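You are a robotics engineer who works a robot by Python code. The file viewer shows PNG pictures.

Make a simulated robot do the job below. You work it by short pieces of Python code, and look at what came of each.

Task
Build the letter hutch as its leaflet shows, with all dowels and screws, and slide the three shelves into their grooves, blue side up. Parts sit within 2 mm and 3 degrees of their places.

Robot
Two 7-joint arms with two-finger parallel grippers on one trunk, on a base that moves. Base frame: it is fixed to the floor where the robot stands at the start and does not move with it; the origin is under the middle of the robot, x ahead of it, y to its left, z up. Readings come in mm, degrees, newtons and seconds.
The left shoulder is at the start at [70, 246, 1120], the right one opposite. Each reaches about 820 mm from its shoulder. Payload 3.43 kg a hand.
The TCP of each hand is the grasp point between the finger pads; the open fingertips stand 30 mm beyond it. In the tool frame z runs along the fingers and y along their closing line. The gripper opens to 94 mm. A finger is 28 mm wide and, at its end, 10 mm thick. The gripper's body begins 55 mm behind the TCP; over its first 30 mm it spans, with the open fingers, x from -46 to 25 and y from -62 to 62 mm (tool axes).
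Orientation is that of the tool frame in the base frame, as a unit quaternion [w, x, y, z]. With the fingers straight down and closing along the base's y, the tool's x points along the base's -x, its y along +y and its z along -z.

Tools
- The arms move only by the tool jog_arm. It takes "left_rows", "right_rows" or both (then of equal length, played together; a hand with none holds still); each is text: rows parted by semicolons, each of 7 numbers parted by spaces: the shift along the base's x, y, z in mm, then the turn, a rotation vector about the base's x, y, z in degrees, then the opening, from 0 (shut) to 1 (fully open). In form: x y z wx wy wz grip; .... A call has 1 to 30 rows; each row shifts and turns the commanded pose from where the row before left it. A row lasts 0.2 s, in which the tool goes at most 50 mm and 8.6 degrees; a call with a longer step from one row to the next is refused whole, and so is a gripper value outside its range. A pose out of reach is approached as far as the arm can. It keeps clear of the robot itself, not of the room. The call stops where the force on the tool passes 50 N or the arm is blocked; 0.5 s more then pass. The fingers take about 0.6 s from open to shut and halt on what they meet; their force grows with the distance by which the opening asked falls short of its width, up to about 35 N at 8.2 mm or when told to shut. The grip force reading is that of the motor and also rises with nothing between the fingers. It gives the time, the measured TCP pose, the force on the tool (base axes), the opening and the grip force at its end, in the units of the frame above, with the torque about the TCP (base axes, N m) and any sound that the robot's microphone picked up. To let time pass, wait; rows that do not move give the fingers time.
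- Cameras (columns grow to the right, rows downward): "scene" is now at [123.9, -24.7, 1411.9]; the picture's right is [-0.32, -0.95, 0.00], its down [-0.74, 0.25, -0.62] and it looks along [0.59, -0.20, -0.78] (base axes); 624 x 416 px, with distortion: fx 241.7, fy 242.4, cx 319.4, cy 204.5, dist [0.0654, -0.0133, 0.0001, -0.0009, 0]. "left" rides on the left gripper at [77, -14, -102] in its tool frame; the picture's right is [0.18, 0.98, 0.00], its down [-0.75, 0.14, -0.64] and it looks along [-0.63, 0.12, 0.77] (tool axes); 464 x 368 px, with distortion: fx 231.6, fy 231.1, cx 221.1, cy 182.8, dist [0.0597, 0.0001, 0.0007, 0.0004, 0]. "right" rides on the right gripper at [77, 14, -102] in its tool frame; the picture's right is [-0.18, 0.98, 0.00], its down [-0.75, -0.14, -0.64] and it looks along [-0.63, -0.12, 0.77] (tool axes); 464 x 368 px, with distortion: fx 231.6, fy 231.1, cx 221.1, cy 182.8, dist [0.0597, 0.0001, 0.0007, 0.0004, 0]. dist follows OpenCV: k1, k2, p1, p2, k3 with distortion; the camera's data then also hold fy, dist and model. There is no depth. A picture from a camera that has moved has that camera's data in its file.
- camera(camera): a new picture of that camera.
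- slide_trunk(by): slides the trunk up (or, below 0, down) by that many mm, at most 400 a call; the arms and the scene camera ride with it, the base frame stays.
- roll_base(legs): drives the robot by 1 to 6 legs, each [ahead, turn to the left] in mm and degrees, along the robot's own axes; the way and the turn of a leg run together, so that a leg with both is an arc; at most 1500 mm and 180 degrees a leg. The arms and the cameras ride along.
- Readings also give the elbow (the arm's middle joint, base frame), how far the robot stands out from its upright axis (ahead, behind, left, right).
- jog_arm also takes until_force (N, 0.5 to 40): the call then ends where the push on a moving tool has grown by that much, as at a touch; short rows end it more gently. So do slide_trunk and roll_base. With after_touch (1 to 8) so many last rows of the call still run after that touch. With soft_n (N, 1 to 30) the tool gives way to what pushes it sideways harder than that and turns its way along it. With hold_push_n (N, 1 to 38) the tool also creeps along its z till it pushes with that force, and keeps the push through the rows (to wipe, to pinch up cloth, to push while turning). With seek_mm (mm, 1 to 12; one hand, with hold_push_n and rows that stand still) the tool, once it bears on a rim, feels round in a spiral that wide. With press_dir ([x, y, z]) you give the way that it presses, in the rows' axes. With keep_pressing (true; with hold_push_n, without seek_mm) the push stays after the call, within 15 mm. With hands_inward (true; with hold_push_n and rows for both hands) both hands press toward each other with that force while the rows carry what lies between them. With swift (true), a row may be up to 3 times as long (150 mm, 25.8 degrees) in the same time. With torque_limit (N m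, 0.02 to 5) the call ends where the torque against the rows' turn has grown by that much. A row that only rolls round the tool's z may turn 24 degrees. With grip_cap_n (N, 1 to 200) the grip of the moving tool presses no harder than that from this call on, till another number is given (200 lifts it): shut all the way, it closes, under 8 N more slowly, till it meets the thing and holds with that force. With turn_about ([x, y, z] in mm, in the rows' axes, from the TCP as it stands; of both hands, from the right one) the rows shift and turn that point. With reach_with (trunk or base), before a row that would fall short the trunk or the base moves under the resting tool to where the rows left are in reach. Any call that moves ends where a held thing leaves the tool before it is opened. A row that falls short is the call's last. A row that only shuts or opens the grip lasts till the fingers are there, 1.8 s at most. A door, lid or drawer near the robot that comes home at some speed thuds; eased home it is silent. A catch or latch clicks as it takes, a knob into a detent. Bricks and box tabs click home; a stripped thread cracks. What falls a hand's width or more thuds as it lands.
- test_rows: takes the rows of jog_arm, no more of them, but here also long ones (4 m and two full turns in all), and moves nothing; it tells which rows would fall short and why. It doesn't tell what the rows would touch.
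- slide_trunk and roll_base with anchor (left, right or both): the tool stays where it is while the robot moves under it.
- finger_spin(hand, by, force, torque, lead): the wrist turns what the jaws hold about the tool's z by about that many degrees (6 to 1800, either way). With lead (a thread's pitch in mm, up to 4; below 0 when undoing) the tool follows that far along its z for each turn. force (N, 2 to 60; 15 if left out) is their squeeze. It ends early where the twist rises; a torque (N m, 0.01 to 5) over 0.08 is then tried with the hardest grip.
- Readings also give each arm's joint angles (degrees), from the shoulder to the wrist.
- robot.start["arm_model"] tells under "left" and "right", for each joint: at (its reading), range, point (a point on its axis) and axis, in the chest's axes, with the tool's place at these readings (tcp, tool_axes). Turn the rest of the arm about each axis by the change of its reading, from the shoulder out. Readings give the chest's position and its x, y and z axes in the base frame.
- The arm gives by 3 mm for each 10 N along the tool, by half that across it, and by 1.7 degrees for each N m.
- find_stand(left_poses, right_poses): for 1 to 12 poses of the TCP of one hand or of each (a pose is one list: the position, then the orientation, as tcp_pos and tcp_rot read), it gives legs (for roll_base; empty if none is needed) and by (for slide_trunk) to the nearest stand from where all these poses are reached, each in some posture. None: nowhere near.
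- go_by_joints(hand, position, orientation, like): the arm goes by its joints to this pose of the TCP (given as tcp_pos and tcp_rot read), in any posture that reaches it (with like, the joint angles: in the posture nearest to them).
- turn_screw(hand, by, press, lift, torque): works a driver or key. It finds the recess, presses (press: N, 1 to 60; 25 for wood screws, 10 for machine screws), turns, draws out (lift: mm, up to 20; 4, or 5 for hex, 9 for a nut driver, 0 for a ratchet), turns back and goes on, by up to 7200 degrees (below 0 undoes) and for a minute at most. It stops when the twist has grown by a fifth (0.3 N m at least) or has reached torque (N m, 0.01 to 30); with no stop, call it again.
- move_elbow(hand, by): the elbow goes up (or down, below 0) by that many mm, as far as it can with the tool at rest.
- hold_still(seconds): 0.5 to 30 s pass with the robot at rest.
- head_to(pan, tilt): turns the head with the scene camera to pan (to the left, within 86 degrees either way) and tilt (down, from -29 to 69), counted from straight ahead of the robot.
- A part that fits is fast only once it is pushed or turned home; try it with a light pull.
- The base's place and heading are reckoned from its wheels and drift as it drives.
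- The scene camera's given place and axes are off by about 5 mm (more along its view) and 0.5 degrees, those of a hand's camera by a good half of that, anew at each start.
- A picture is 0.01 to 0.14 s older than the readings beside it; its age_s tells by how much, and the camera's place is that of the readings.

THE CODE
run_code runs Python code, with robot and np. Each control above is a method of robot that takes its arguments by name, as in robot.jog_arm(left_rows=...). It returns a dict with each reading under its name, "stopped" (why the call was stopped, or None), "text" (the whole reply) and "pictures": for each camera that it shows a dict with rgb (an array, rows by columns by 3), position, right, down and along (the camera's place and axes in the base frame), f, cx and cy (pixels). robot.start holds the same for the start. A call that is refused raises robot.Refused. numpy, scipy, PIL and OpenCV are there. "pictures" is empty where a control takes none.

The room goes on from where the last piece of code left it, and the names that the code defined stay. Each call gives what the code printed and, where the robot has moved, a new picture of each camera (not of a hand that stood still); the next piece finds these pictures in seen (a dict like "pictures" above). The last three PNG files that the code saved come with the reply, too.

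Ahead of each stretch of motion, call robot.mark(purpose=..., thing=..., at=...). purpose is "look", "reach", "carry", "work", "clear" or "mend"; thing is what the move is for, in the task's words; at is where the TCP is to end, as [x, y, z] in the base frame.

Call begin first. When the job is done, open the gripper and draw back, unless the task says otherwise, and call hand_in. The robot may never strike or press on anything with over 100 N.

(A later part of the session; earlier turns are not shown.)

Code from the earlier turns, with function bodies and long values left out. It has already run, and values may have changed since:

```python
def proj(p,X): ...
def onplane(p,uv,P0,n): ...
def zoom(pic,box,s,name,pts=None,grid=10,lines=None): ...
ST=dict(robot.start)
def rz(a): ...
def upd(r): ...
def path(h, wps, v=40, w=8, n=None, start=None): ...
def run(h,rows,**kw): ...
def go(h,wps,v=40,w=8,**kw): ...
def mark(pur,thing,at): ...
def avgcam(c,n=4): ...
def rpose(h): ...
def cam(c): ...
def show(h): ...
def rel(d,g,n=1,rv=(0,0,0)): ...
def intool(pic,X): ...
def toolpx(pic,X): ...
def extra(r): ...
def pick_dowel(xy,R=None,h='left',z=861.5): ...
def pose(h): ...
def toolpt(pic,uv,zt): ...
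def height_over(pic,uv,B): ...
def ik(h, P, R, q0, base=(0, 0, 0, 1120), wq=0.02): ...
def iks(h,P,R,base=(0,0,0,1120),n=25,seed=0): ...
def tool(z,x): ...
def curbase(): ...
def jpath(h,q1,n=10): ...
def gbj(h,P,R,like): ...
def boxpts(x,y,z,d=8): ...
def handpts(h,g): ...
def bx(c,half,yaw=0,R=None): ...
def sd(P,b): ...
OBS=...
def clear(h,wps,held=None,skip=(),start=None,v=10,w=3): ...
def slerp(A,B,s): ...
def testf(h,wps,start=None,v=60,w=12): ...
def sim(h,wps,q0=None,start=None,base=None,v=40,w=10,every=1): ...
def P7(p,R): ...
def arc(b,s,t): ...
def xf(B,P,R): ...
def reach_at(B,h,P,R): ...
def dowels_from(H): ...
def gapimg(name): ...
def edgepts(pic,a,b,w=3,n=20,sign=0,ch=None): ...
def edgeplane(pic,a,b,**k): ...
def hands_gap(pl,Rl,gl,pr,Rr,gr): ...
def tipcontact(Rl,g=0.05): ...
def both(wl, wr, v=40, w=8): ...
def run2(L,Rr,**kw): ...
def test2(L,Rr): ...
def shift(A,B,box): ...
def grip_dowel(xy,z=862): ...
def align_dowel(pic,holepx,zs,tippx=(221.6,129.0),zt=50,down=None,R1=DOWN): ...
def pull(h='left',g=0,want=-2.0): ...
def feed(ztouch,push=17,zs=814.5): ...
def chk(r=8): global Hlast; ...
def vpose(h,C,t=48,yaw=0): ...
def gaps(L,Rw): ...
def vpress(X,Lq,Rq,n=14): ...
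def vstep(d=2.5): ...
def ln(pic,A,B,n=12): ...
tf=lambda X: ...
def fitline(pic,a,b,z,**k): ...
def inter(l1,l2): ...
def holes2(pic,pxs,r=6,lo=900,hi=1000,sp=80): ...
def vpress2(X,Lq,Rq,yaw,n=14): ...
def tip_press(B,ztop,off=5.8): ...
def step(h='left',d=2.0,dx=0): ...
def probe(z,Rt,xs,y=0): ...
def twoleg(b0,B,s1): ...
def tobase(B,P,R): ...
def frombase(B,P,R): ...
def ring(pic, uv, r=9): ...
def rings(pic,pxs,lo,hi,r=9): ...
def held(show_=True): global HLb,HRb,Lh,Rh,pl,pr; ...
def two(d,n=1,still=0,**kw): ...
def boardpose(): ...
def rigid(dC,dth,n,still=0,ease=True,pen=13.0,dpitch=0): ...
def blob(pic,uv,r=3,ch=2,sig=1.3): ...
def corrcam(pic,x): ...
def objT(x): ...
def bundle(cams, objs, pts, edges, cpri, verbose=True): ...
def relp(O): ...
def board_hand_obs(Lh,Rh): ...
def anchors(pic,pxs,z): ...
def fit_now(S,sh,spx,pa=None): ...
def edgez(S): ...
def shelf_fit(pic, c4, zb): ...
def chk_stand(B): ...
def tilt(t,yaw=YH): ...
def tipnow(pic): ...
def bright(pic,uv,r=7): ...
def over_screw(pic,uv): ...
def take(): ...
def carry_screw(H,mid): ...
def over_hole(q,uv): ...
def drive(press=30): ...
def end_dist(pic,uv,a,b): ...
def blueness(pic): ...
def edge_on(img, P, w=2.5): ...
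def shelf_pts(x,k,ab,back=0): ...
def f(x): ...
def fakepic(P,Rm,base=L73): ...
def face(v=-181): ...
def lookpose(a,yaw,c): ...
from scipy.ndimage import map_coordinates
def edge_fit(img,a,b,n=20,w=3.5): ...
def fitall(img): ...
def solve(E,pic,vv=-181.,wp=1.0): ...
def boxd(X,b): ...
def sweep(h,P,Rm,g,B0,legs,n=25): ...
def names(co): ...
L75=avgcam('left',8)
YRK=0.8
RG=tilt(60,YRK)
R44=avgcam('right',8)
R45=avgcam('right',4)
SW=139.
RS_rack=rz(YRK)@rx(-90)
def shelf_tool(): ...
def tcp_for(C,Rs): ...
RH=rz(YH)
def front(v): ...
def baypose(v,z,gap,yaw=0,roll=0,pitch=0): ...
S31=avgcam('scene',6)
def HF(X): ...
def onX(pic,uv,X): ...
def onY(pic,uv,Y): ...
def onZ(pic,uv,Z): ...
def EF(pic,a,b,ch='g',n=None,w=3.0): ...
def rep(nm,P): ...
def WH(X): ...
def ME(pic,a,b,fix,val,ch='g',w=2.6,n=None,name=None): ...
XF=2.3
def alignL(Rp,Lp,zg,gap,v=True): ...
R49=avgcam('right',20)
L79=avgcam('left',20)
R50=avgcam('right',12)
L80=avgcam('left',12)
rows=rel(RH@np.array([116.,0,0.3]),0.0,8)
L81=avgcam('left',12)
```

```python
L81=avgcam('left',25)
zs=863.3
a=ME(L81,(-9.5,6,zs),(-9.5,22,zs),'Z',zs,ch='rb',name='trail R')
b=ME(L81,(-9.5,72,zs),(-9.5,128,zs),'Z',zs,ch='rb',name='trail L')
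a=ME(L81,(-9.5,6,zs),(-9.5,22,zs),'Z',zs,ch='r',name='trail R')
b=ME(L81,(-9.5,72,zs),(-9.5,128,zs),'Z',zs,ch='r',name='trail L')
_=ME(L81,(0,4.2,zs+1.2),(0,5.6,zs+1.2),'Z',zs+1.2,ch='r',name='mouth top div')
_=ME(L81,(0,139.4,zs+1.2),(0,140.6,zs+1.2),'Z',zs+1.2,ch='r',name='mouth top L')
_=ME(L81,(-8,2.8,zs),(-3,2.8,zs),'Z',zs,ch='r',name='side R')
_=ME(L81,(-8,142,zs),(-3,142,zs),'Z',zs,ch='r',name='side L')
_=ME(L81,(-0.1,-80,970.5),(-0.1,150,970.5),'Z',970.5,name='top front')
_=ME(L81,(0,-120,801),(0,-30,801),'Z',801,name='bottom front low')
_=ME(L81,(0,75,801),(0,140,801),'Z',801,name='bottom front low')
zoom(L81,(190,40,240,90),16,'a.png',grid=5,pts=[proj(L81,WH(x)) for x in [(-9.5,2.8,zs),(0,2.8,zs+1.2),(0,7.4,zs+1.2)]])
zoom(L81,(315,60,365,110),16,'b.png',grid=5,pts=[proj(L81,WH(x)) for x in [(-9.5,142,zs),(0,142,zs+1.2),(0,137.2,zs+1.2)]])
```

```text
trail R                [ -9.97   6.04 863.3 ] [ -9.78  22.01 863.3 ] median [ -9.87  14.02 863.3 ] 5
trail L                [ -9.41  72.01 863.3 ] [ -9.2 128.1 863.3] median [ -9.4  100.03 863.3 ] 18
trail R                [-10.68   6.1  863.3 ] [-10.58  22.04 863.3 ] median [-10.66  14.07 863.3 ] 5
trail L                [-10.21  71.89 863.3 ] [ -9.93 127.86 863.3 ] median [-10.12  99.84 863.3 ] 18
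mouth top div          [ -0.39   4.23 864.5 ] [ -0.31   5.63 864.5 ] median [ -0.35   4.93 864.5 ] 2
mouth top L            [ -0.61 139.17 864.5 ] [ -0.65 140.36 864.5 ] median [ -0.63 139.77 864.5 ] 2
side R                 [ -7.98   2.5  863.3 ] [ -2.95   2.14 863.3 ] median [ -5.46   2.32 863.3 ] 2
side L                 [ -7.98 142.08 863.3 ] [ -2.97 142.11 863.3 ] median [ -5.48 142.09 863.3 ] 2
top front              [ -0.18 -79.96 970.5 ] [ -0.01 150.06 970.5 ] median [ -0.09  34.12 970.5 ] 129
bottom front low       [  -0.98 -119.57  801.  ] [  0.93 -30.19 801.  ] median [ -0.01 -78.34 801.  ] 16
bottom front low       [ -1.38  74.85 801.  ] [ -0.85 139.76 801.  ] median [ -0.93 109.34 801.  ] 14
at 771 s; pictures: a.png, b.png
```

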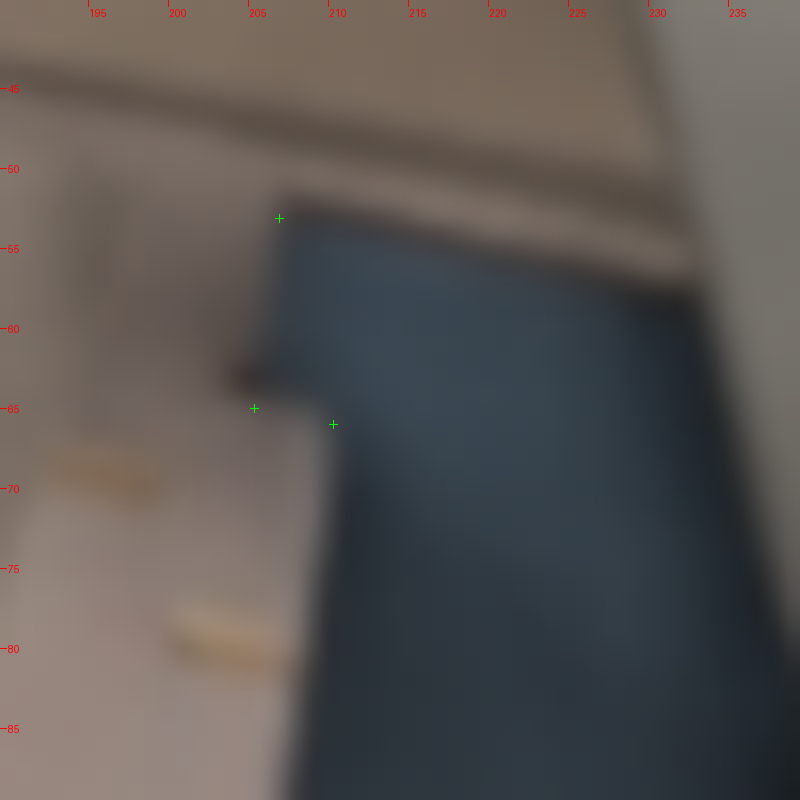

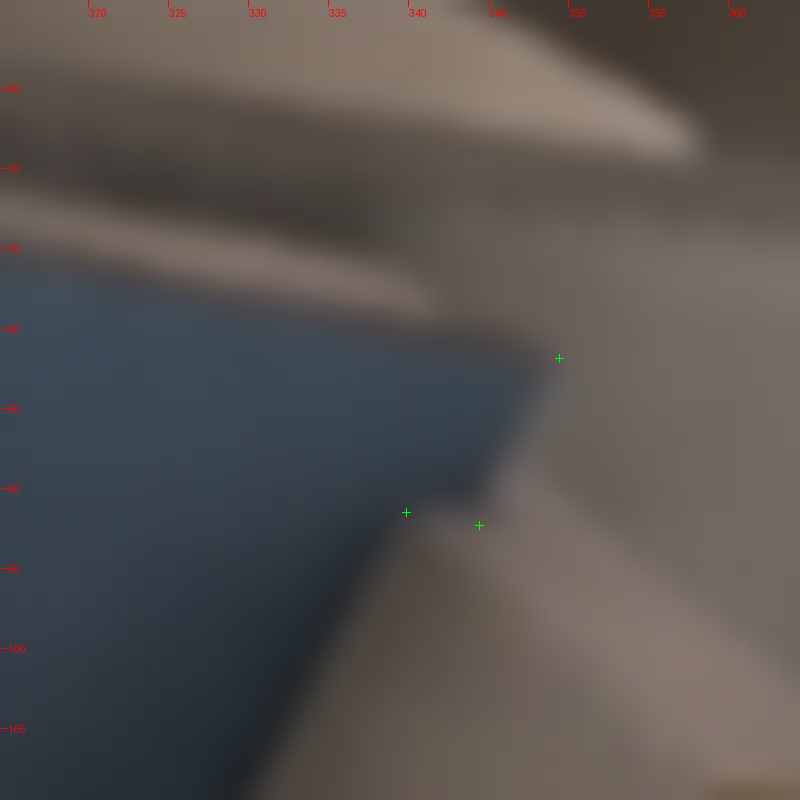

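```python
r=run('right',rel(RH@np.array([9.6,0,0.2]),0.0,2),until_force=10)
show('right')
L82=avgcam('left',25); R52=avgcam('right',12)
b=ME(L82,(0,12,zs),(0,20,zs),'Z',zs,ch='rb',name='trail R')
b=ME(L82,(0,72,zs),(0,128,zs),'Z',zs,ch='rb',name='trail L')
b=ME(L82,(-0.7,72,zs),(-0.7,128,zs),'Z',zs,ch='r',name='trail L')
_=ME(L82,(-0.1,-80,970.5),(-0.1,150,970.5),'Z',970.5,name='top front')
zoom(L82,(170,10,400,140),6,'b.png')
zoom(R52,(170,0,330,130),7,'a.png')
```

```text
right pos [498.6  226.7  862.85] read [498.63 226.54 863.2 ] z [0.882, 0.471, 0.003] y [-0.004, 0.001, 1.0] F [-0.54  0.01 -3.1 ] Tq [-0.07  0.03  0.  ] open 7.7 35.2 
   j [30.5, 4.7, 93.1, 78.9, -85.5, 73.5, -6.9] elb [ 311.09 -182.86  957.7 ] stop None
trail R                [ -1.06  12.06 863.3 ] [ -1.28  20.04 863.3 ] median [ -1.17  16.05 863.3 ] 2
trail L                [ -0.87  71.87 863.3 ] [ -0.66 127.78 863.3 ] median [ -0.8  99.8 863.3] 18
trail L                [ -1.94  71.81 863.3 ] [ -1.52 127.74 863.3 ] median [ -1.88 101.28 863.3 ] 13
top front              [ -0.2  -79.95 970.5 ] [ -0.04 150.04 970.5 ] median [ -0.12  34.12 970.5 ] 129
at 772 s; pictures: scene, right, b.png, a.png
```

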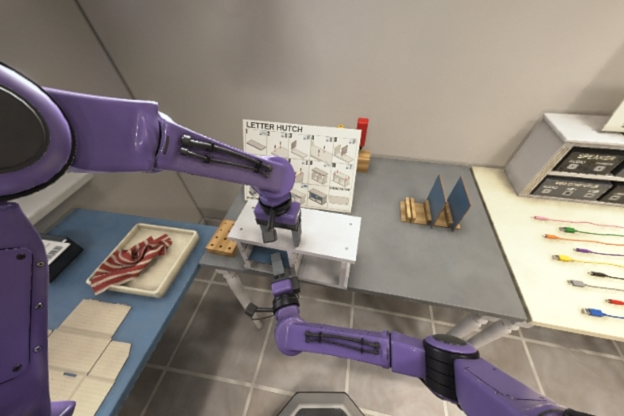

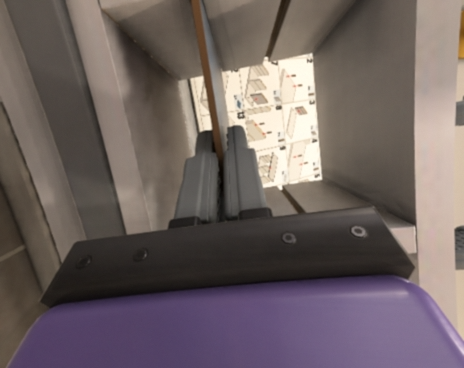

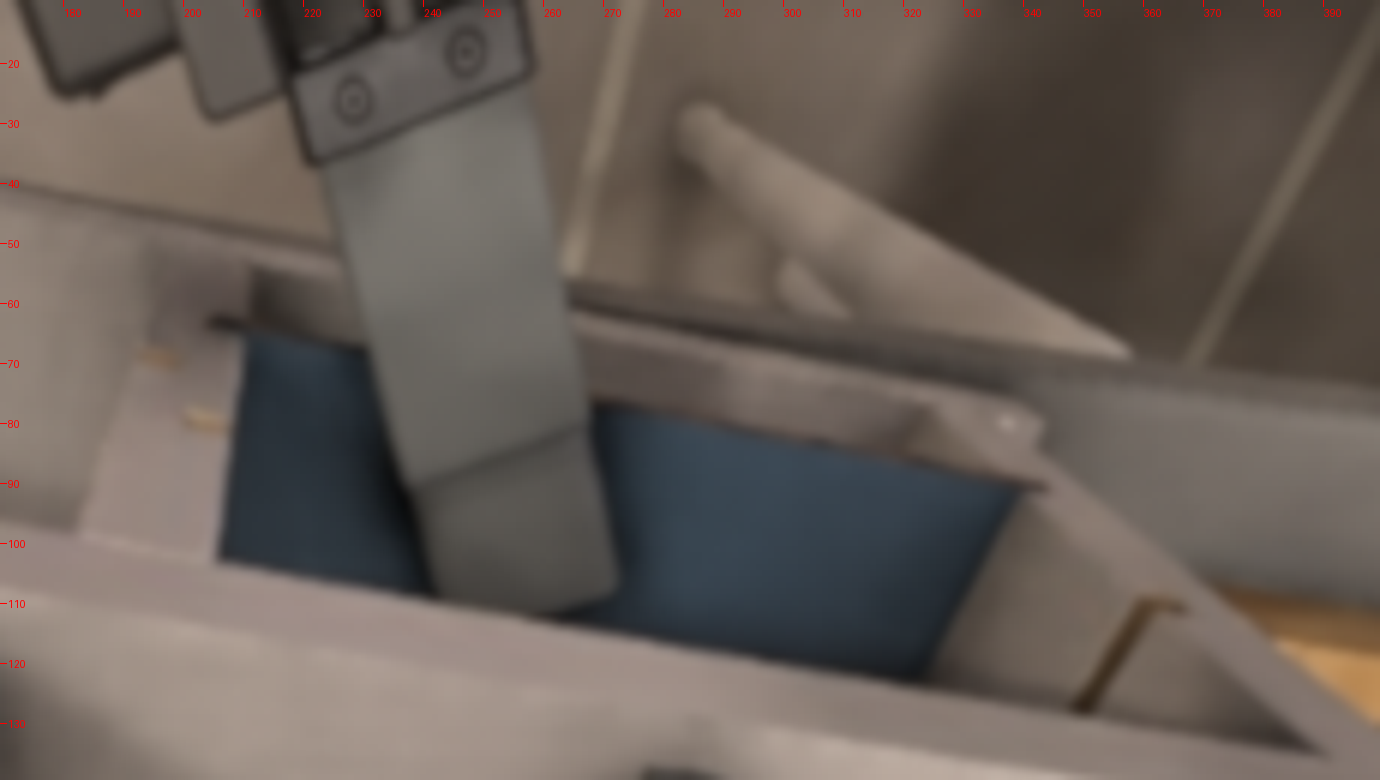

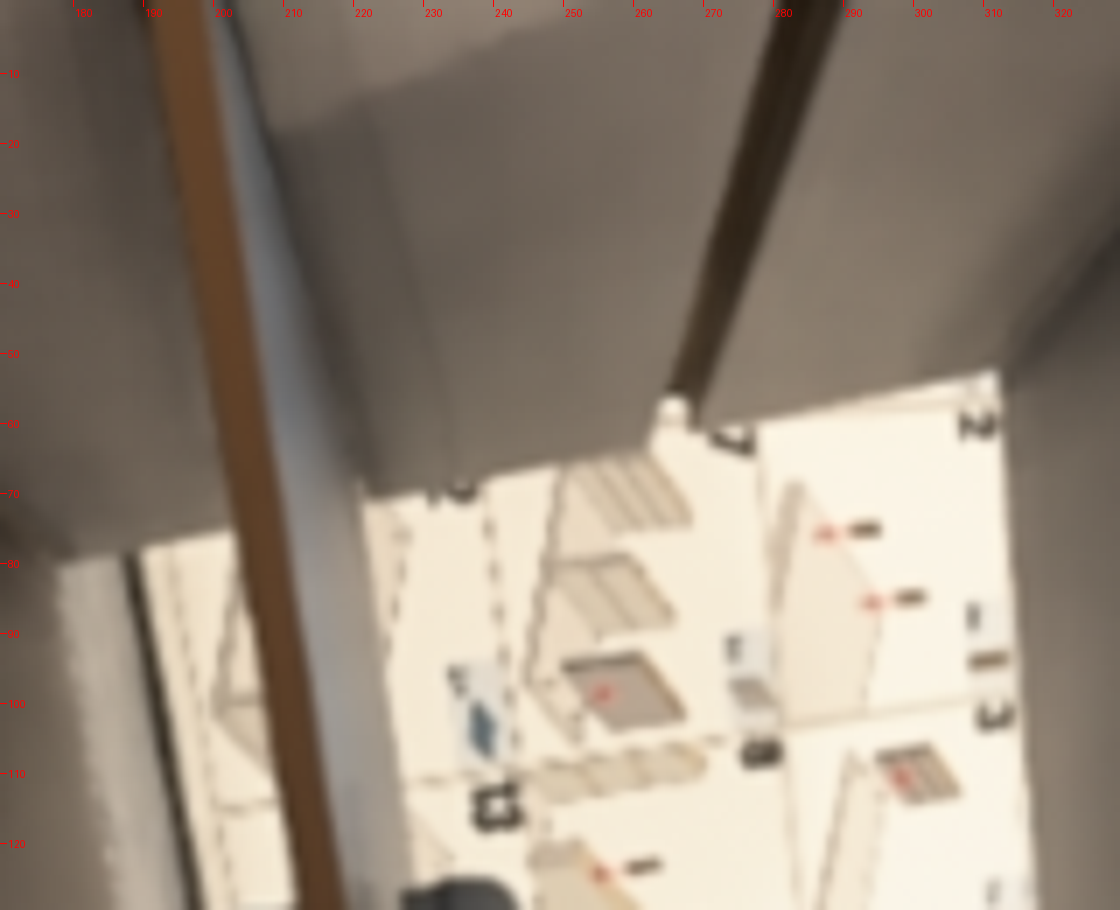

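```python
_=ME(L75,(0,-150,970.5),(0,150,970.5),'Z',970.5,name='top front')
_=ME(L75,(141,-165,970.5),(141,-135,970.5),'Z',970.5,name='top rear R')
_=ME(L75,(141,-70,970.5),(141,40,970.5),'Z',970.5,name='top rear M')
_=ME(L75,(10,-171,970.5),(130,-171,970.5),'Z',970.5,name='top right')
_=ME(L75,(10,171,970.5),(130,171,970.5),'Z',970.5,name='top left')
# shelf depth from the scene picture while held in front of the bay
for nm,a,b in (('lead',(-23,15,862),(-23,130,862)),('trail',(-162,75,862),(-162,135,862)),('right',(-150,2,862),(-35,2,862)),('left',(-150,142,862),(-35,142,862))):
    pass
zoom(S31,(210,255,300,335),10,'a.png')
```

```text
top front              [   0.06 -150.02  970.5 ] [  0.43 150.22 970.5 ] median [  0.27   0.01 970.5 ] 114
top rear R             [ 140.92 -164.98  970.5 ] [ 142.58 -142.86  970.5 ] median [ 141.14 -153.74  970.5 ] 7
top rear M             [ 46.39 -59.08 970.5 ] [142.85  40.28 970.5 ] median [141.41 -12.93 970.5 ] 25
top right              [  10.04 -171.07  970.5 ] [ 130.2  -171.31  970.5 ] median [  70.08 -171.11  970.5 ] 38
top left               [ 10.39 171.91 970.5 ] [127.34 166.63 970.5 ] median [ 68.53 171.72 970.5 ] 32
at 772 s; pictures: a.png
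```

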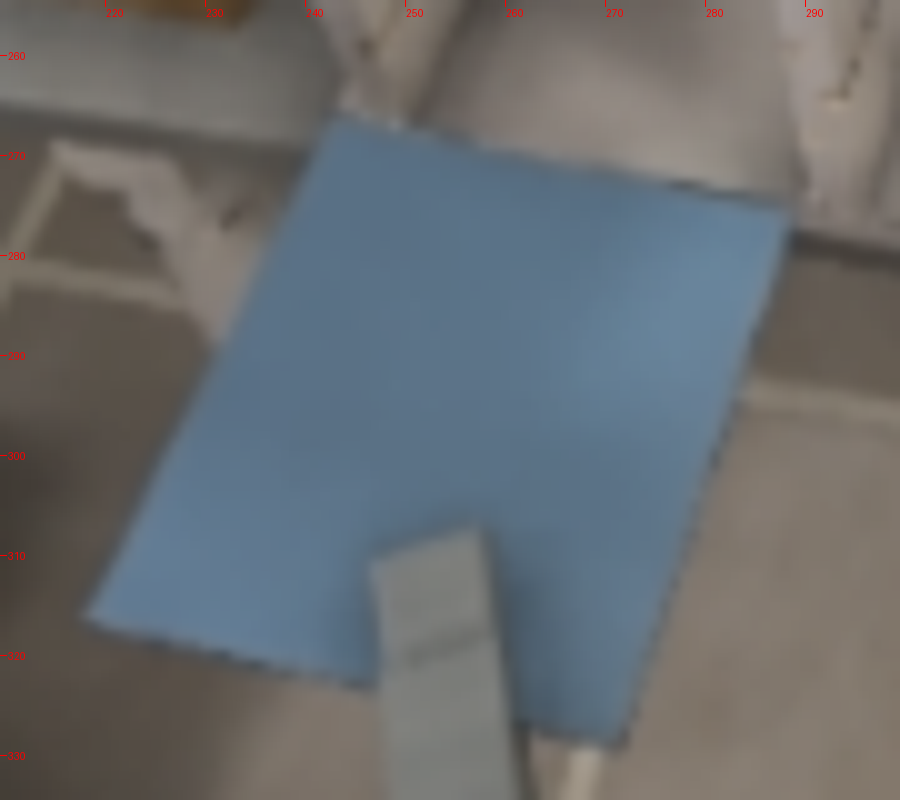

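```python
p,R=pose('right')
G2=np.array([766.3,-250.5,899.])
pre2=G2-62*RG[:,2]
p1=p-RH[:,0]*60
wps=[(p1,R,0.2),((405,130,870),R,0.25),((410,-30,885),slerp(RG,R,0.85),0.3),((490,-160,910),slerp(RG,R,0.5),0.3),((600,-235,930),slerp(RG,R,0.15),0.3),(pre2,RG,0.3)]
clear('right',wps[1:],start=(p1,R))
print(testf('right',wps)); print(len(path('right',wps,v=45,w=8)))
sim('right',wps,every=2)
```

```text
clear ('hand', 'hutch') (np.float64(24.5), [436.0, 219.0, 863.0])
   clear ('hand', 'rack') (np.float64(13.9), [713.0, -251.0, 930.0])
every row is in reach
20
0 [469. 228. 863.] [ 28.   4.  92.  81. -88.  77. -10.] 0.0 [ 301. -186.  950.]
2 [427. 196. 865.] [ 24.  10.  90.  91. -93.  81. -14.] 0.0 [ 286. -220.  940.]
4 [405. 130. 870.] [ 21.  23.  89. 104. -97.  84. -16.] 0.0 [ 278. -284.  945.]
6 [407.  66. 876.] [ 20.  36.  88. 116. -96.  84. -19.] 0.0 [ 279. -346.  969.]
8 [409.   2. 882.] [ 21.  49.  87. 125. -95.  82. -20.] 0.0 [ 276. -402. 1008.]
10 [430. -63. 891.] [ 24.  64.  87. 133. -87.  77. -23.] 0.0 [ 272. -451. 1066.]
12 [ 470. -128.  904.] [ 30.  79.  89. 138. -72.  66. -30.] 0.0 [ 259. -485. 1133.]
14 [ 518. -179.  915.] [ 36.  87.  94. 137. -53.  56. -44.] 0.0 [ 246. -497. 1172.]
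16 [ 572. -216.  925.] [ 41.  88.  99. 132. -32.  52. -67.] 0.0 [ 249. -496. 1179.]
18 [ 638. -240.  930.] [ 47.  82. 101. 122. -16.  51. -90.] 0.0 [ 272. -487. 1164.]
20 [ 713. -251.  930.] [  54.   72.  101.  106.   -7.   50. -107.] 0.0 [ 313. -462. 1142.]
at 772 s; pictures: scene
```

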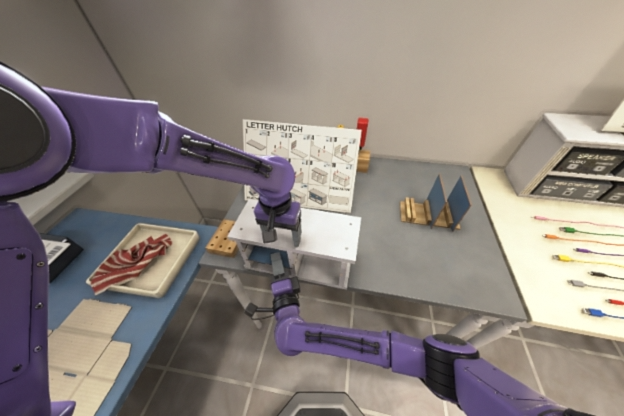

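```python
r=run('right',rel(RH@np.array([0.9,0,-0.5]),0.0,1)+rel((0,0,0),0.0,1))
mark('clear','first shelf',p1)
r=run('right',rel((0,0,0),0.22,2)+rel(RH@np.array([-60.,0,0]),0.22,3))
show('right')
L83=avgcam('left',25)
b=ME(L83,(0,12,zs),(0,128,zs),'Z',zs,ch='rb',name='trail')
b=ME(L83,(-0.7,12,zs),(-0.7,128,zs),'Z',zs,ch='r',name='trail')
_=ME(L83,(-0.1,-80,970.5),(-0.1,150,970.5),'Z',970.5,name='top front')
zoom(L83,(170,10,400,140),6,'b.png')
```

```text
right pos [438.11 227.93 863.06] read [438.46 228.72 863.5 ] z [0.883, 0.469, 0.005] y [-0.005, -0.001, 1.0] F [ 0.4  -0.49 -0.2 ] Tq [-0.02  0.02 -0.02] open 20.7 0.2 
   j [24.5, 4.2, 91.4, 83.6, -91.7, 79.5, -12.7] elb [ 284.97 -187.64  939.9 ] stop None
trail                  [ -0.12  12.01 863.3 ] [  0.25 128.08 863.3 ] median [ -0.05  69.99 863.3 ] 39
trail                  [ -0.78  12.   863.3 ] [ -0.61 128.03 863.3 ] median [ -1.14  68.42 863.3 ] 38
top front              [ -0.23 -79.94 970.5 ] [ -0.08 150.02 970.5 ] median [ -0.15  35.01 970.5 ] 130
at 775 s; pictures: scene, right, b.png
```

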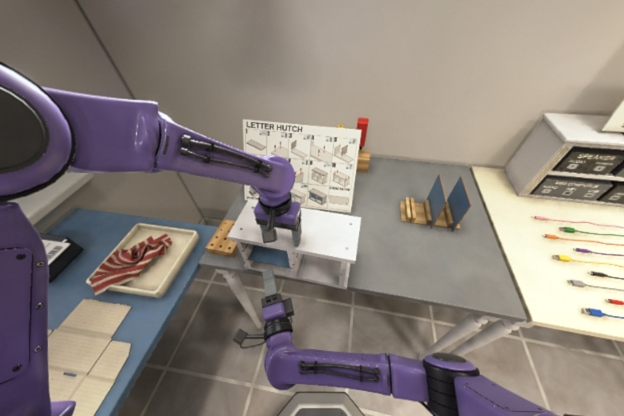

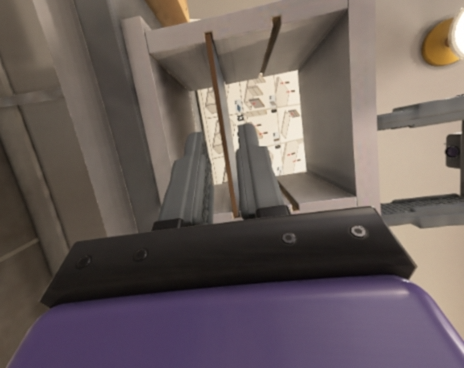

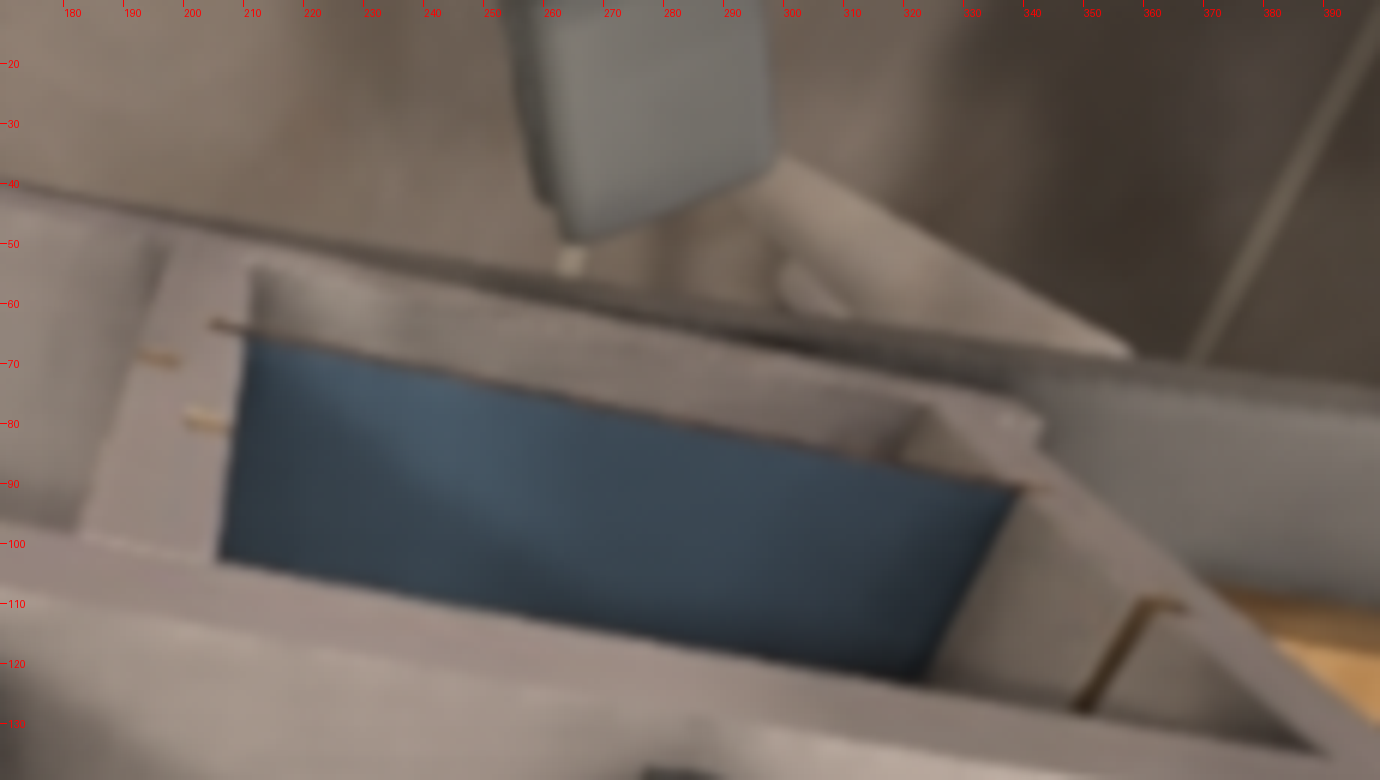

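```python
mark('reach','second shelf',G2)
r=go('right',wps[1:],v=45,w=8)
show('right'); show('left')
R53=avgcam('right',8)
pts=[proj(R53,np.array([760.3,-249.3,z])) for z in (840,880,920,943.5)]
zoom(R53,(150,0,330,225),5,'a.png',pts=pts)
def edge_c(pic,u,v,zs=(850,870,890,910,930)):
    im=pic['rgb'].astype(float); br=im[...,0]-im[...,2]*1.35
    out=[]
    for z in zs:
        c=proj(pic,np.array([u,v,z])); ds=np.linspace(-7,7,57)
        g=map_coordinates(im[...,2],[np.full(57,c[1]),c[0]+ds],order=1)
        thr=g.min()+0.45*(min(g[0],g[-1])-g.min())
        k=g<thr; cc=c[0]+ds[k].mean()
        X=onplane(pic,(cc,c[1]),np.array([u,0,0.]),np.array([1,0,0.])); out.append(np.r_[X,intool(pic,X)[1]])
    return np.array(out)
print(edge_c(R53,760.3,-249.3))
print(edge_c(R44,759.5,-180.3))
```

```text
right pos [ 713.88 -251.52  930.56] read [ 714.53 -251.33  931.4 ] z [0.865, 0.007, -0.502] y [-0.007, 1.0, 0.003] F [ 1.33 -0.67 -0.4 ] Tq [-0.01 -0.01  0.  ] open 28.5 0.0 
   j [54.5, 72.1, 100.9, 106.5, -6.2, 50.5, -107.2] elb [ 313.6 -463.4 1141.8] stop None
left pos [ 512.16  198.57 1001.22] read [ 513.13  197.72 1002.  ] z [0.002, -0.001, -1.0] y [0.027, 1.0, -0.001] F [ 0.22  2.23 13.5 ] Tq [-0.1   0.14 -0.02] open 65.8 0.0 
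   j [140.4, 2.2, 25.3, 102.0, -11.6, -51.8, 38.9] elb [ 281.43  302.66 1409.  ] stop None
[[ 760.3  -251.76  849.52   -0.62]
 [ 760.3  -251.56  869.58   -0.36]
 [ 760.3  -251.62  889.59   -0.35]
 [ 760.3  -251.58  909.62   -0.24]
 [ 760.3  -251.72  929.62   -0.32]]
[[ 759.5  -180.56  849.95    0.52]
 [ 759.5  -180.3   870.      0.71]
 [ 759.5  -180.21  890.02    0.73]
 [ 759.5  -180.3   910.      0.56]
 [ 759.5  -180.4   929.99    0.39]]
at 779 s; pictures: scene, right, a.png
```

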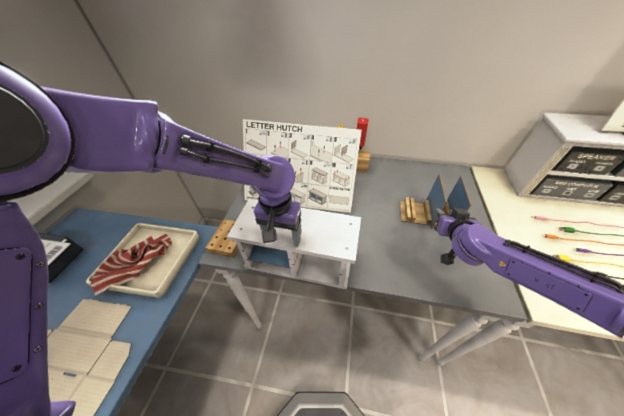

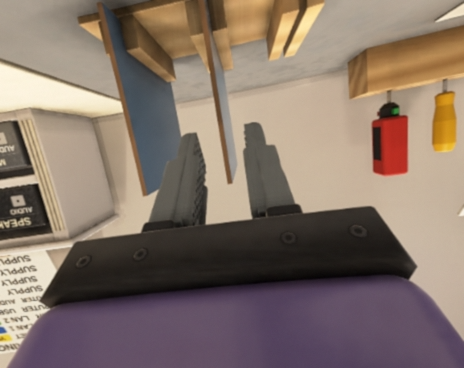

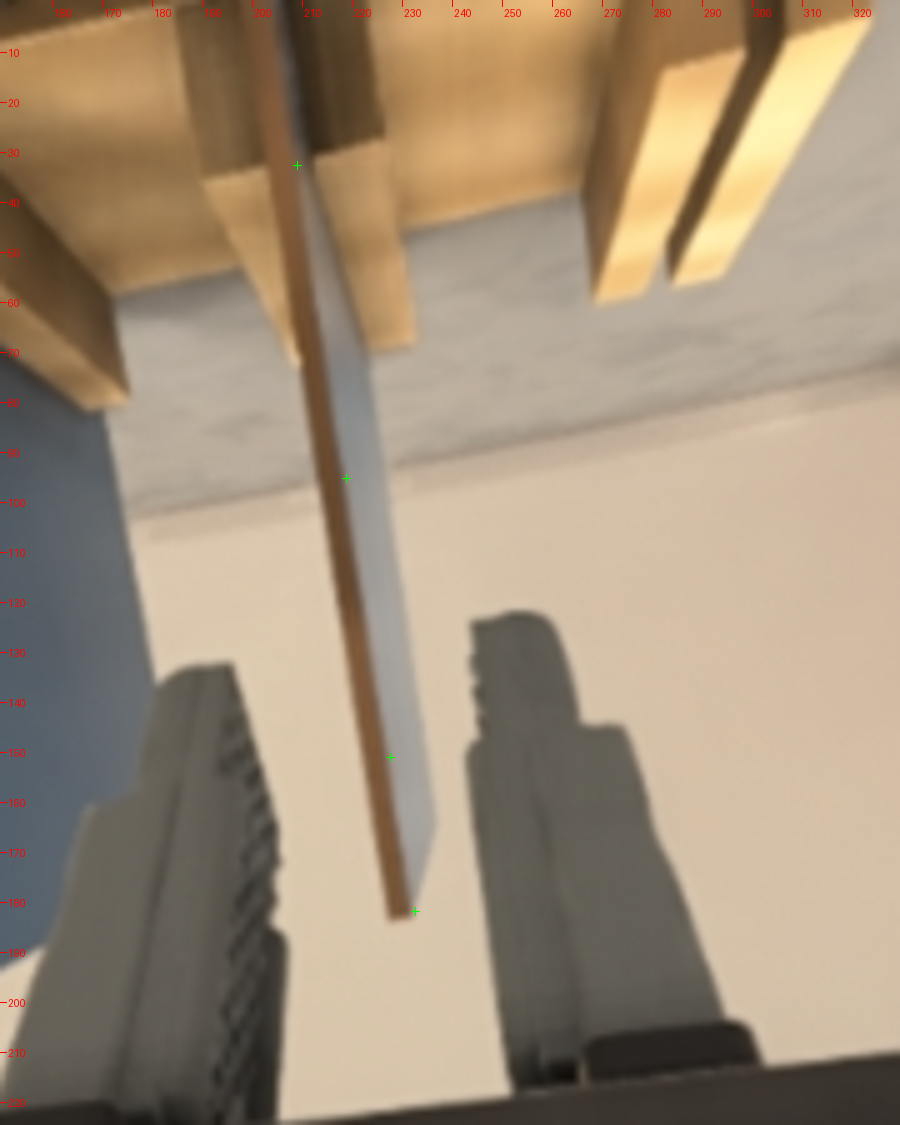

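```python
p,R=pose('right')
print(onplane(R53,(229.6,183.3),np.array([760.8,0,0.]),np.array([1,0,0.])))
G2=np.array([767.,-252.4,899.3])
d=G2-p
r=run('right',rel(d*0.6,0.25,2)+rel(d*0.4,0.2,2)+rel((0,0,0),0.2,1))
show('right')
R54=avgcam('right',4)
e=edge_c(R54,760.8,-251.6,zs=(850,860,870,880)); print(e); print(edge_c(R45,759.5,-181,zs=(850,860,870,880)))
if abs(e[:,3].mean()-0.6)<1.5:
    r=run('right',rel((0,0,0),0.0,3)); show('right'); PG2=pose('right')
R55=avgcam('right',6)
zoom(R55,(150,0,330,225),4,'a.png')
```

```text
[ 760.8  -251.73  944.46]
right pos [ 766.33 -253.46  898.69] read [ 766.2  -253.67  899.4 ] z [0.865, 0.01, -0.501] y [-0.008, 1.0, 0.006] F [ 0.89 -0.09 -0.1 ] Tq [-0.02 -0.06 -0.03] open 18.7 0.0 
   j [53.3, 62.0, 102.7, 89.8, -4.3, 42.5, -107.7] elb [ 342.1  -431.89 1115.3 ] stop None
[[ 760.8  -250.51  850.2     2.51]
 [ 760.8  -250.55  860.19    2.52]
 [ 760.8  -250.53  870.19    2.6 ]
 [ 760.8  -250.45  880.19    2.74]]
[[ 759.5  -181.36  849.94    1.64]
 [ 759.5  -181.12  859.98    1.84]
 [ 759.5  -181.19  869.97    1.75]
 [ 759.5  -181.06  879.99    1.84]]
at 780 s; pictures: scene, right, a.png
```

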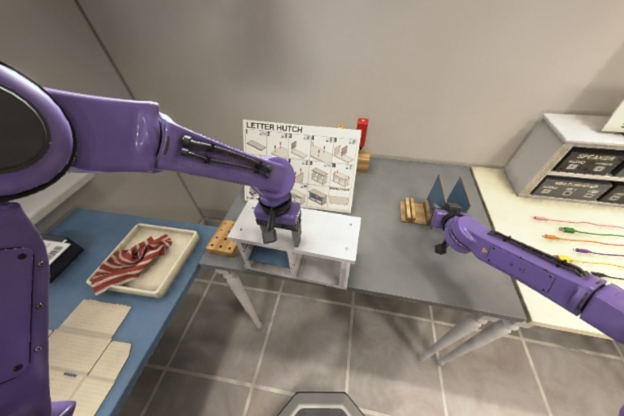

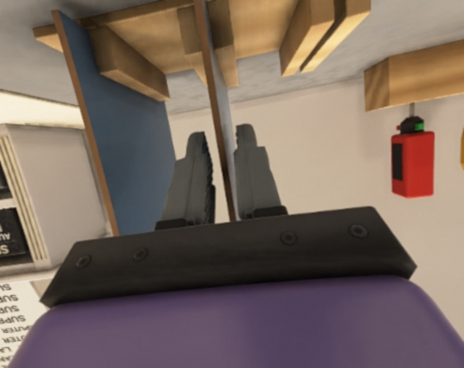

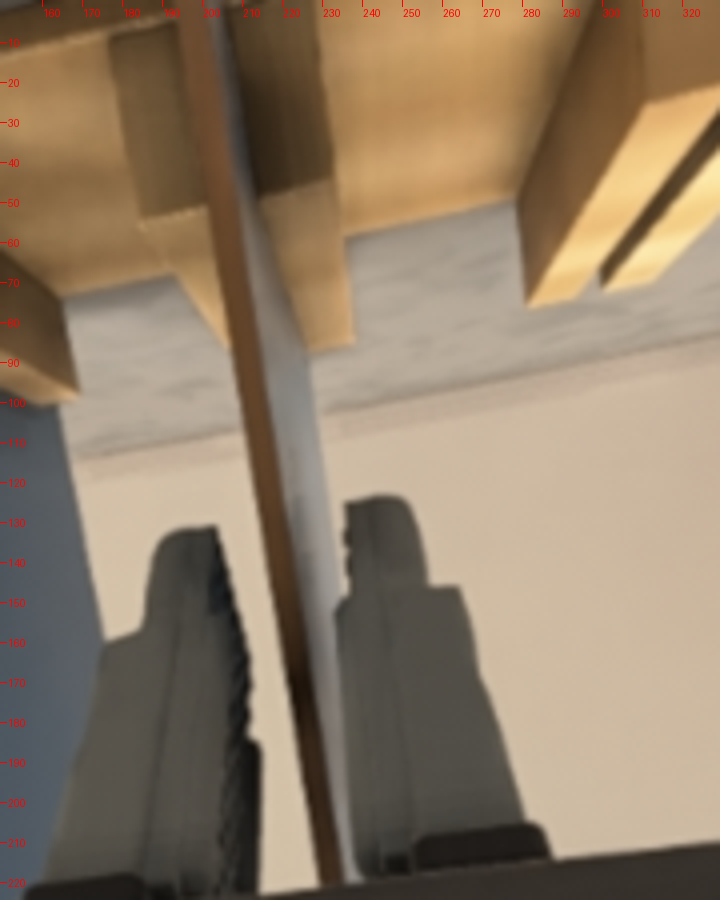

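```python
r=run('right',rel((0,0.7,0),0.0,1)+rel((0,0,0),0.0,2)); show('right'); PG2=pose('right')
pg,Rg=PG2
SC=np.array([760.6,pg[1],874.3])+RS_rack[:,0]*SW/2
SHC=Rg.T@(SC-pg); SHC[1]=0
# the shelf lies square to the pads; keep its slide direction from the rack
e1=Rg.T@RS_rack[:,0]; e1[1]=0; e1/=np.linalg.norm(e1); e3=np.array([0,1.,0]); SHR=np.c_[e1,np.cross(e3,e1),e3]
print(SHC,SHR)
PI,RI=baypose(250.7,861.3+2.2+48.0,12)
print(PI,RI)
OBS['rack']=(np.array([831.,-320.,875.]),np.array([70.,3.,70.]),rz(YRK))
w1=pg+rz(YRK)@np.array([-25,0,47.])
wps=[(w1,Rg,0.),((660,-235,950),slerp(Rg,RI,0.08),0.),((555,-205,928),slerp(Rg,RI,0.35),0.),((430,-170,892),slerp(Rg,RI,0.68),0.),((335,-115,885),slerp(Rg,RI,0.88),0.),((310,-10,900),slerp(Rg,RI,0.97),0.),((320,130,911),RI,0.),(PI+[-12,-25,0],RI,0.),(PI,RI,0.)]
clear('right',wps[1:-2],held=shelf_tool(),start=(w1,Rg))
clear('right',wps[1:],held=shelf_tool(),start=(w1,Rg))
print(testf('right',wps)); print(len(path('right',wps,v=40,w=8)))
```

```text
right pos [ 767.37 -252.58  898.41] read [ 767.41 -253.2   899.1 ] z [0.866, 0.01, -0.501] y [-0.009, 1.0, 0.003] F [0.09 0.04 0.2 ] Tq [-0.02  0.02 -0.01] open 7.6 35.0 
   j [53.4, 61.8, 102.6, 89.7, -4.4, 42.6, -107.7] elb [ 344.91 -430.28 1115.5 ] stop None
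[-10.54   0.    66.37] [[-0.5   0.87  0.  ]
 [ 0.   -0.    1.  ]
 [ 0.87  0.5   0.  ]]
[349.17 230.78 911.5 ] [[-0.48  0.    0.88]
 [ 0.88  0.    0.48]
 [ 0.    1.    0.  ]]
   clear ('held', 'rackbase') (np.float64(16.3), [733.0, -251.0, 946.0])
   clear ('held', 'hutch') (np.float64(25.1), [328.0, -86.0, 889.0])
   clear ('held', 'rackbase') (np.float64(16.3), [733.0, -251.0, 946.0])
   clear ('held', 'hutch') (np.float64(12.1), [349.0, 231.0, 911.0])
every row is in reach
26
at 781 s; pictures: scene, right
```

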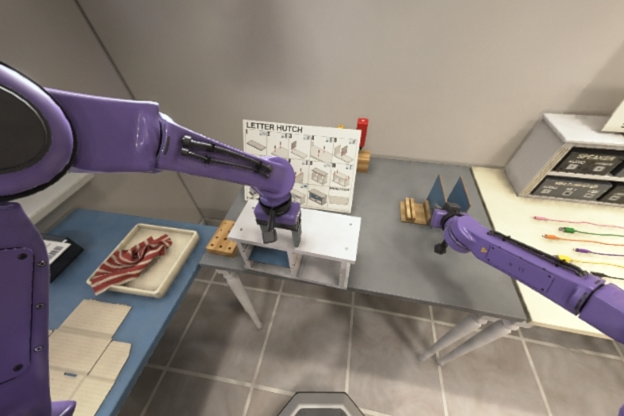

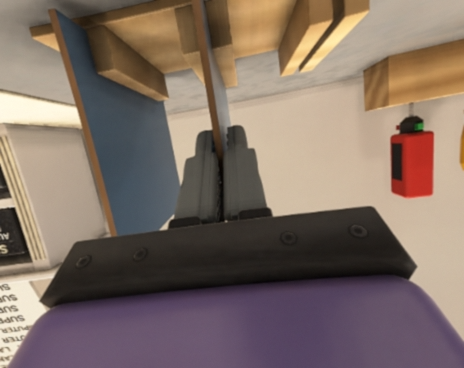

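```python
PI=PI+np.array([0,0.5,-0.5]); wps[-1]=(PI,RI,0.)
mark('carry','second shelf to the upper left grooves',PI)
r=run('right',rel(rz(YRK)@np.array([-25,0.,47]),0.0,3))
show('right')
if abs(ST['right_force'][2])<2.5 and ST['right_opening']>6.5:
    r=go('right',wps[1:],v=40,w=8)
    show('right')
R56=avgcam('right',20); L84=avgcam('left',20)
zoom(R56,(150,0,300,225),5,'a.png')
zoom(L84,(170,10,400,140),6,'b.png')
```

```text
right pos [ 742.   -253.91  944.27] read [ 742.22 -253.98  945.2 ] z [0.865, 0.008, -0.501] y [-0.007, 1.0, 0.004] F [ 0.29 -0.75 -1.3 ] Tq [0.01 0.06 0.03] open 7.6 34.5 
   j [57.4, 69.1, 101.4, 100.9, -0.7, 48.1, -111.6] elb [ 327.88 -452.34 1141.9 ] stop None
right pos [350.56 232.75 912.48] read [350.97 232.84 912.2 ] z [0.88, 0.476, 0.0] y [-0.002, 0.003, 1.0] F [-0.46  0.36 -0.8 ] Tq [-0.04  0.04 -0.02] open 7.6 34.8 
   j [15.8, 2.7, 89.7, 95.5, -98.7, 87.2, -28.4] elb [ 244.49 -187.11  927.8 ] stop None
at 788 s; pictures: scene, right, a.png, b.png
```

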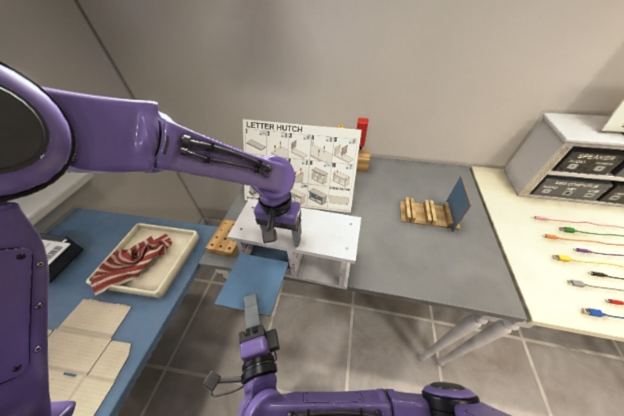

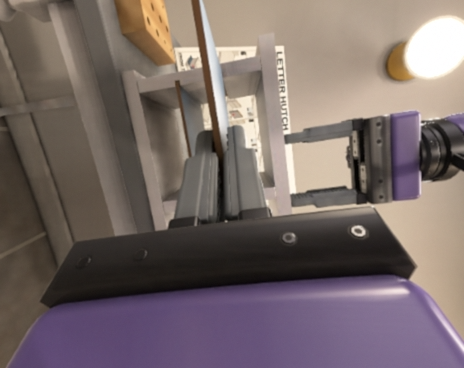

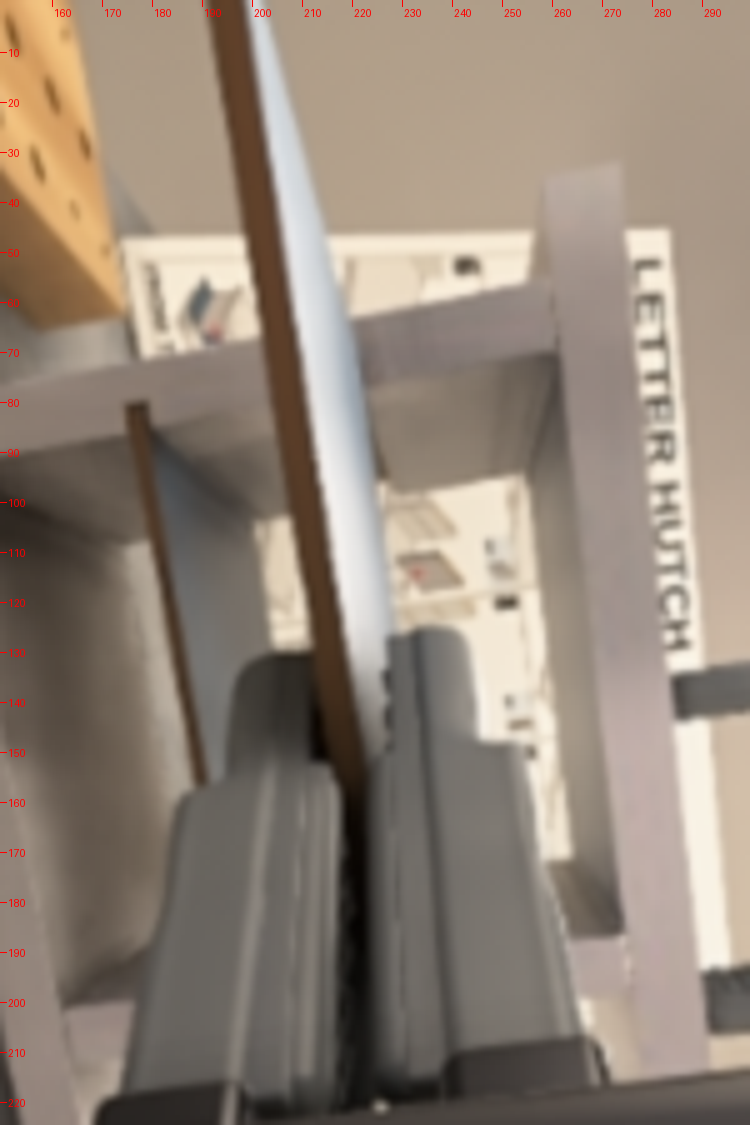

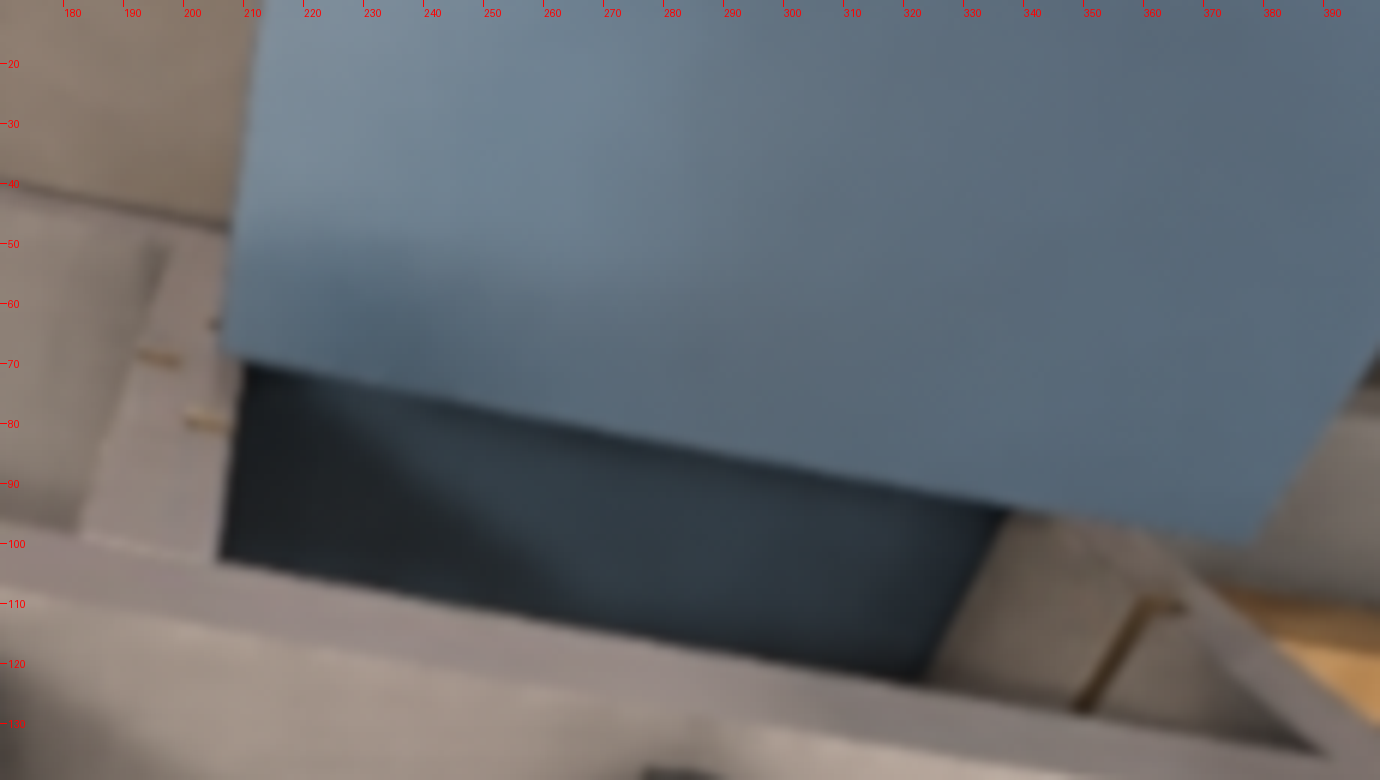

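```python
def alignU(Rp,Lp,gap):
    t=ME(Rp,(XF,160,972.3),(XF,80,972.3),'X',XF,name='top upper front')
    b=ME(Rp,(XF,135,860.5),(XF,65,860.5),'X',XF,ch='g',w=2.0,name='lower shelf bottom')
    b2=ME(Rp,(XF,130,864),(XF,65,864),'X',XF,ch='rb',w=2.0,name='lower shelf top')
    s=ME(Rp,(XF-gap,108,913.5),(XF-gap,88,913.5),'X',XF-gap,ch='rb',name='shelf lead top')
    s2=ME(Rp,(XF-gap-139,128,914.6),(XF-gap-139,75,914.6),'X',XF-gap-139,ch='b',name='shelf trail top')
    zt=912.8
    _=ME(Lp,(-gap,12,zt),(-gap,132,zt),'Z',zt,ch='r',name='shelf lead')
    _=ME(Lp,(-35-gap,3.5,zt),(-5-gap,3.5,zt),'Z',zt,ch='rb',name='shelf right')
    _=ME(Lp,(-45-gap,143.5,zt),(-5-gap,143.5,zt),'Z',zt,ch='rb',name='shelf left')
    _=ME(Lp,(0,7.6,920),(0,7.6,950),'X',0,name='div left')
    _=ME(Lp,(0,-7.3,840),(0,-7.3,950),'X',0,name='div right')
    _=ME(Lp,(0,152,915),(0,152,950),'X',0,name='L outer')
    _=ME(Lp,(-0.1,-80,970.5),(-0.1,150,970.5),'Z',970.5,name='top front')
print(HF(R56['position']))
alignU(R56,L84,9.5)
```

```text
[-270.18   65.43  926.8 ]
top upper front        [  2.3  159.91 973.04] [  2.3   79.87 973.99] median [  2.3  118.26 972.7 ] 25
lower shelf bottom     [  2.3  135.   860.83] [  2.3   65.01 861.  ] median [  2.3  100.01 861.1 ] 21
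lower shelf top        [  2.3  130.   865.11] [  2.3   65.02 864.66] median [  2.3   97.51 864.71] 19
shelf lead top         [ -7.2  107.95 914.83] [ -7.2   87.97 914.75] median [ -7.2   97.96 914.76] 6
shelf trail top        [-146.2   127.95  915.41] [-146.2    74.99  915.46] median [-146.2   101.47  915.44] 38
shelf lead             [ -9.61  12.   912.8 ] [ -9.06 132.19 912.8 ] median [ -9.9  70.7 912.8] 49
shelf right            [-44.53   3.86 912.8 ] [-14.53   3.93 912.8 ] median [-29.53   3.82 912.8 ] 17
shelf left             [-54.45 143.69 912.8 ] [-14.53 143.41 912.8 ] median [-34.43 143.65 912.8 ] 24
div left               [  0.     7.36 920.05] [ -0.     7.39 950.03] median [ -0.     7.37 935.04] 5
div right              [  0.    -7.55 839.89] [ -0.    -7.64 949.89] median [ -0.    -7.65 894.81] 14
L outer                [ -0.   152.17 914.79] [  0.   151.71 950.31] median [  0.   151.71 932.74] 11
top front              [ -0.24 -79.94 970.5 ] [ -0.04 150.04 970.5 ] median [ -0.12  35.01 970.5 ] 130
at 788 s; pictures: none, as the robot has not moved
```

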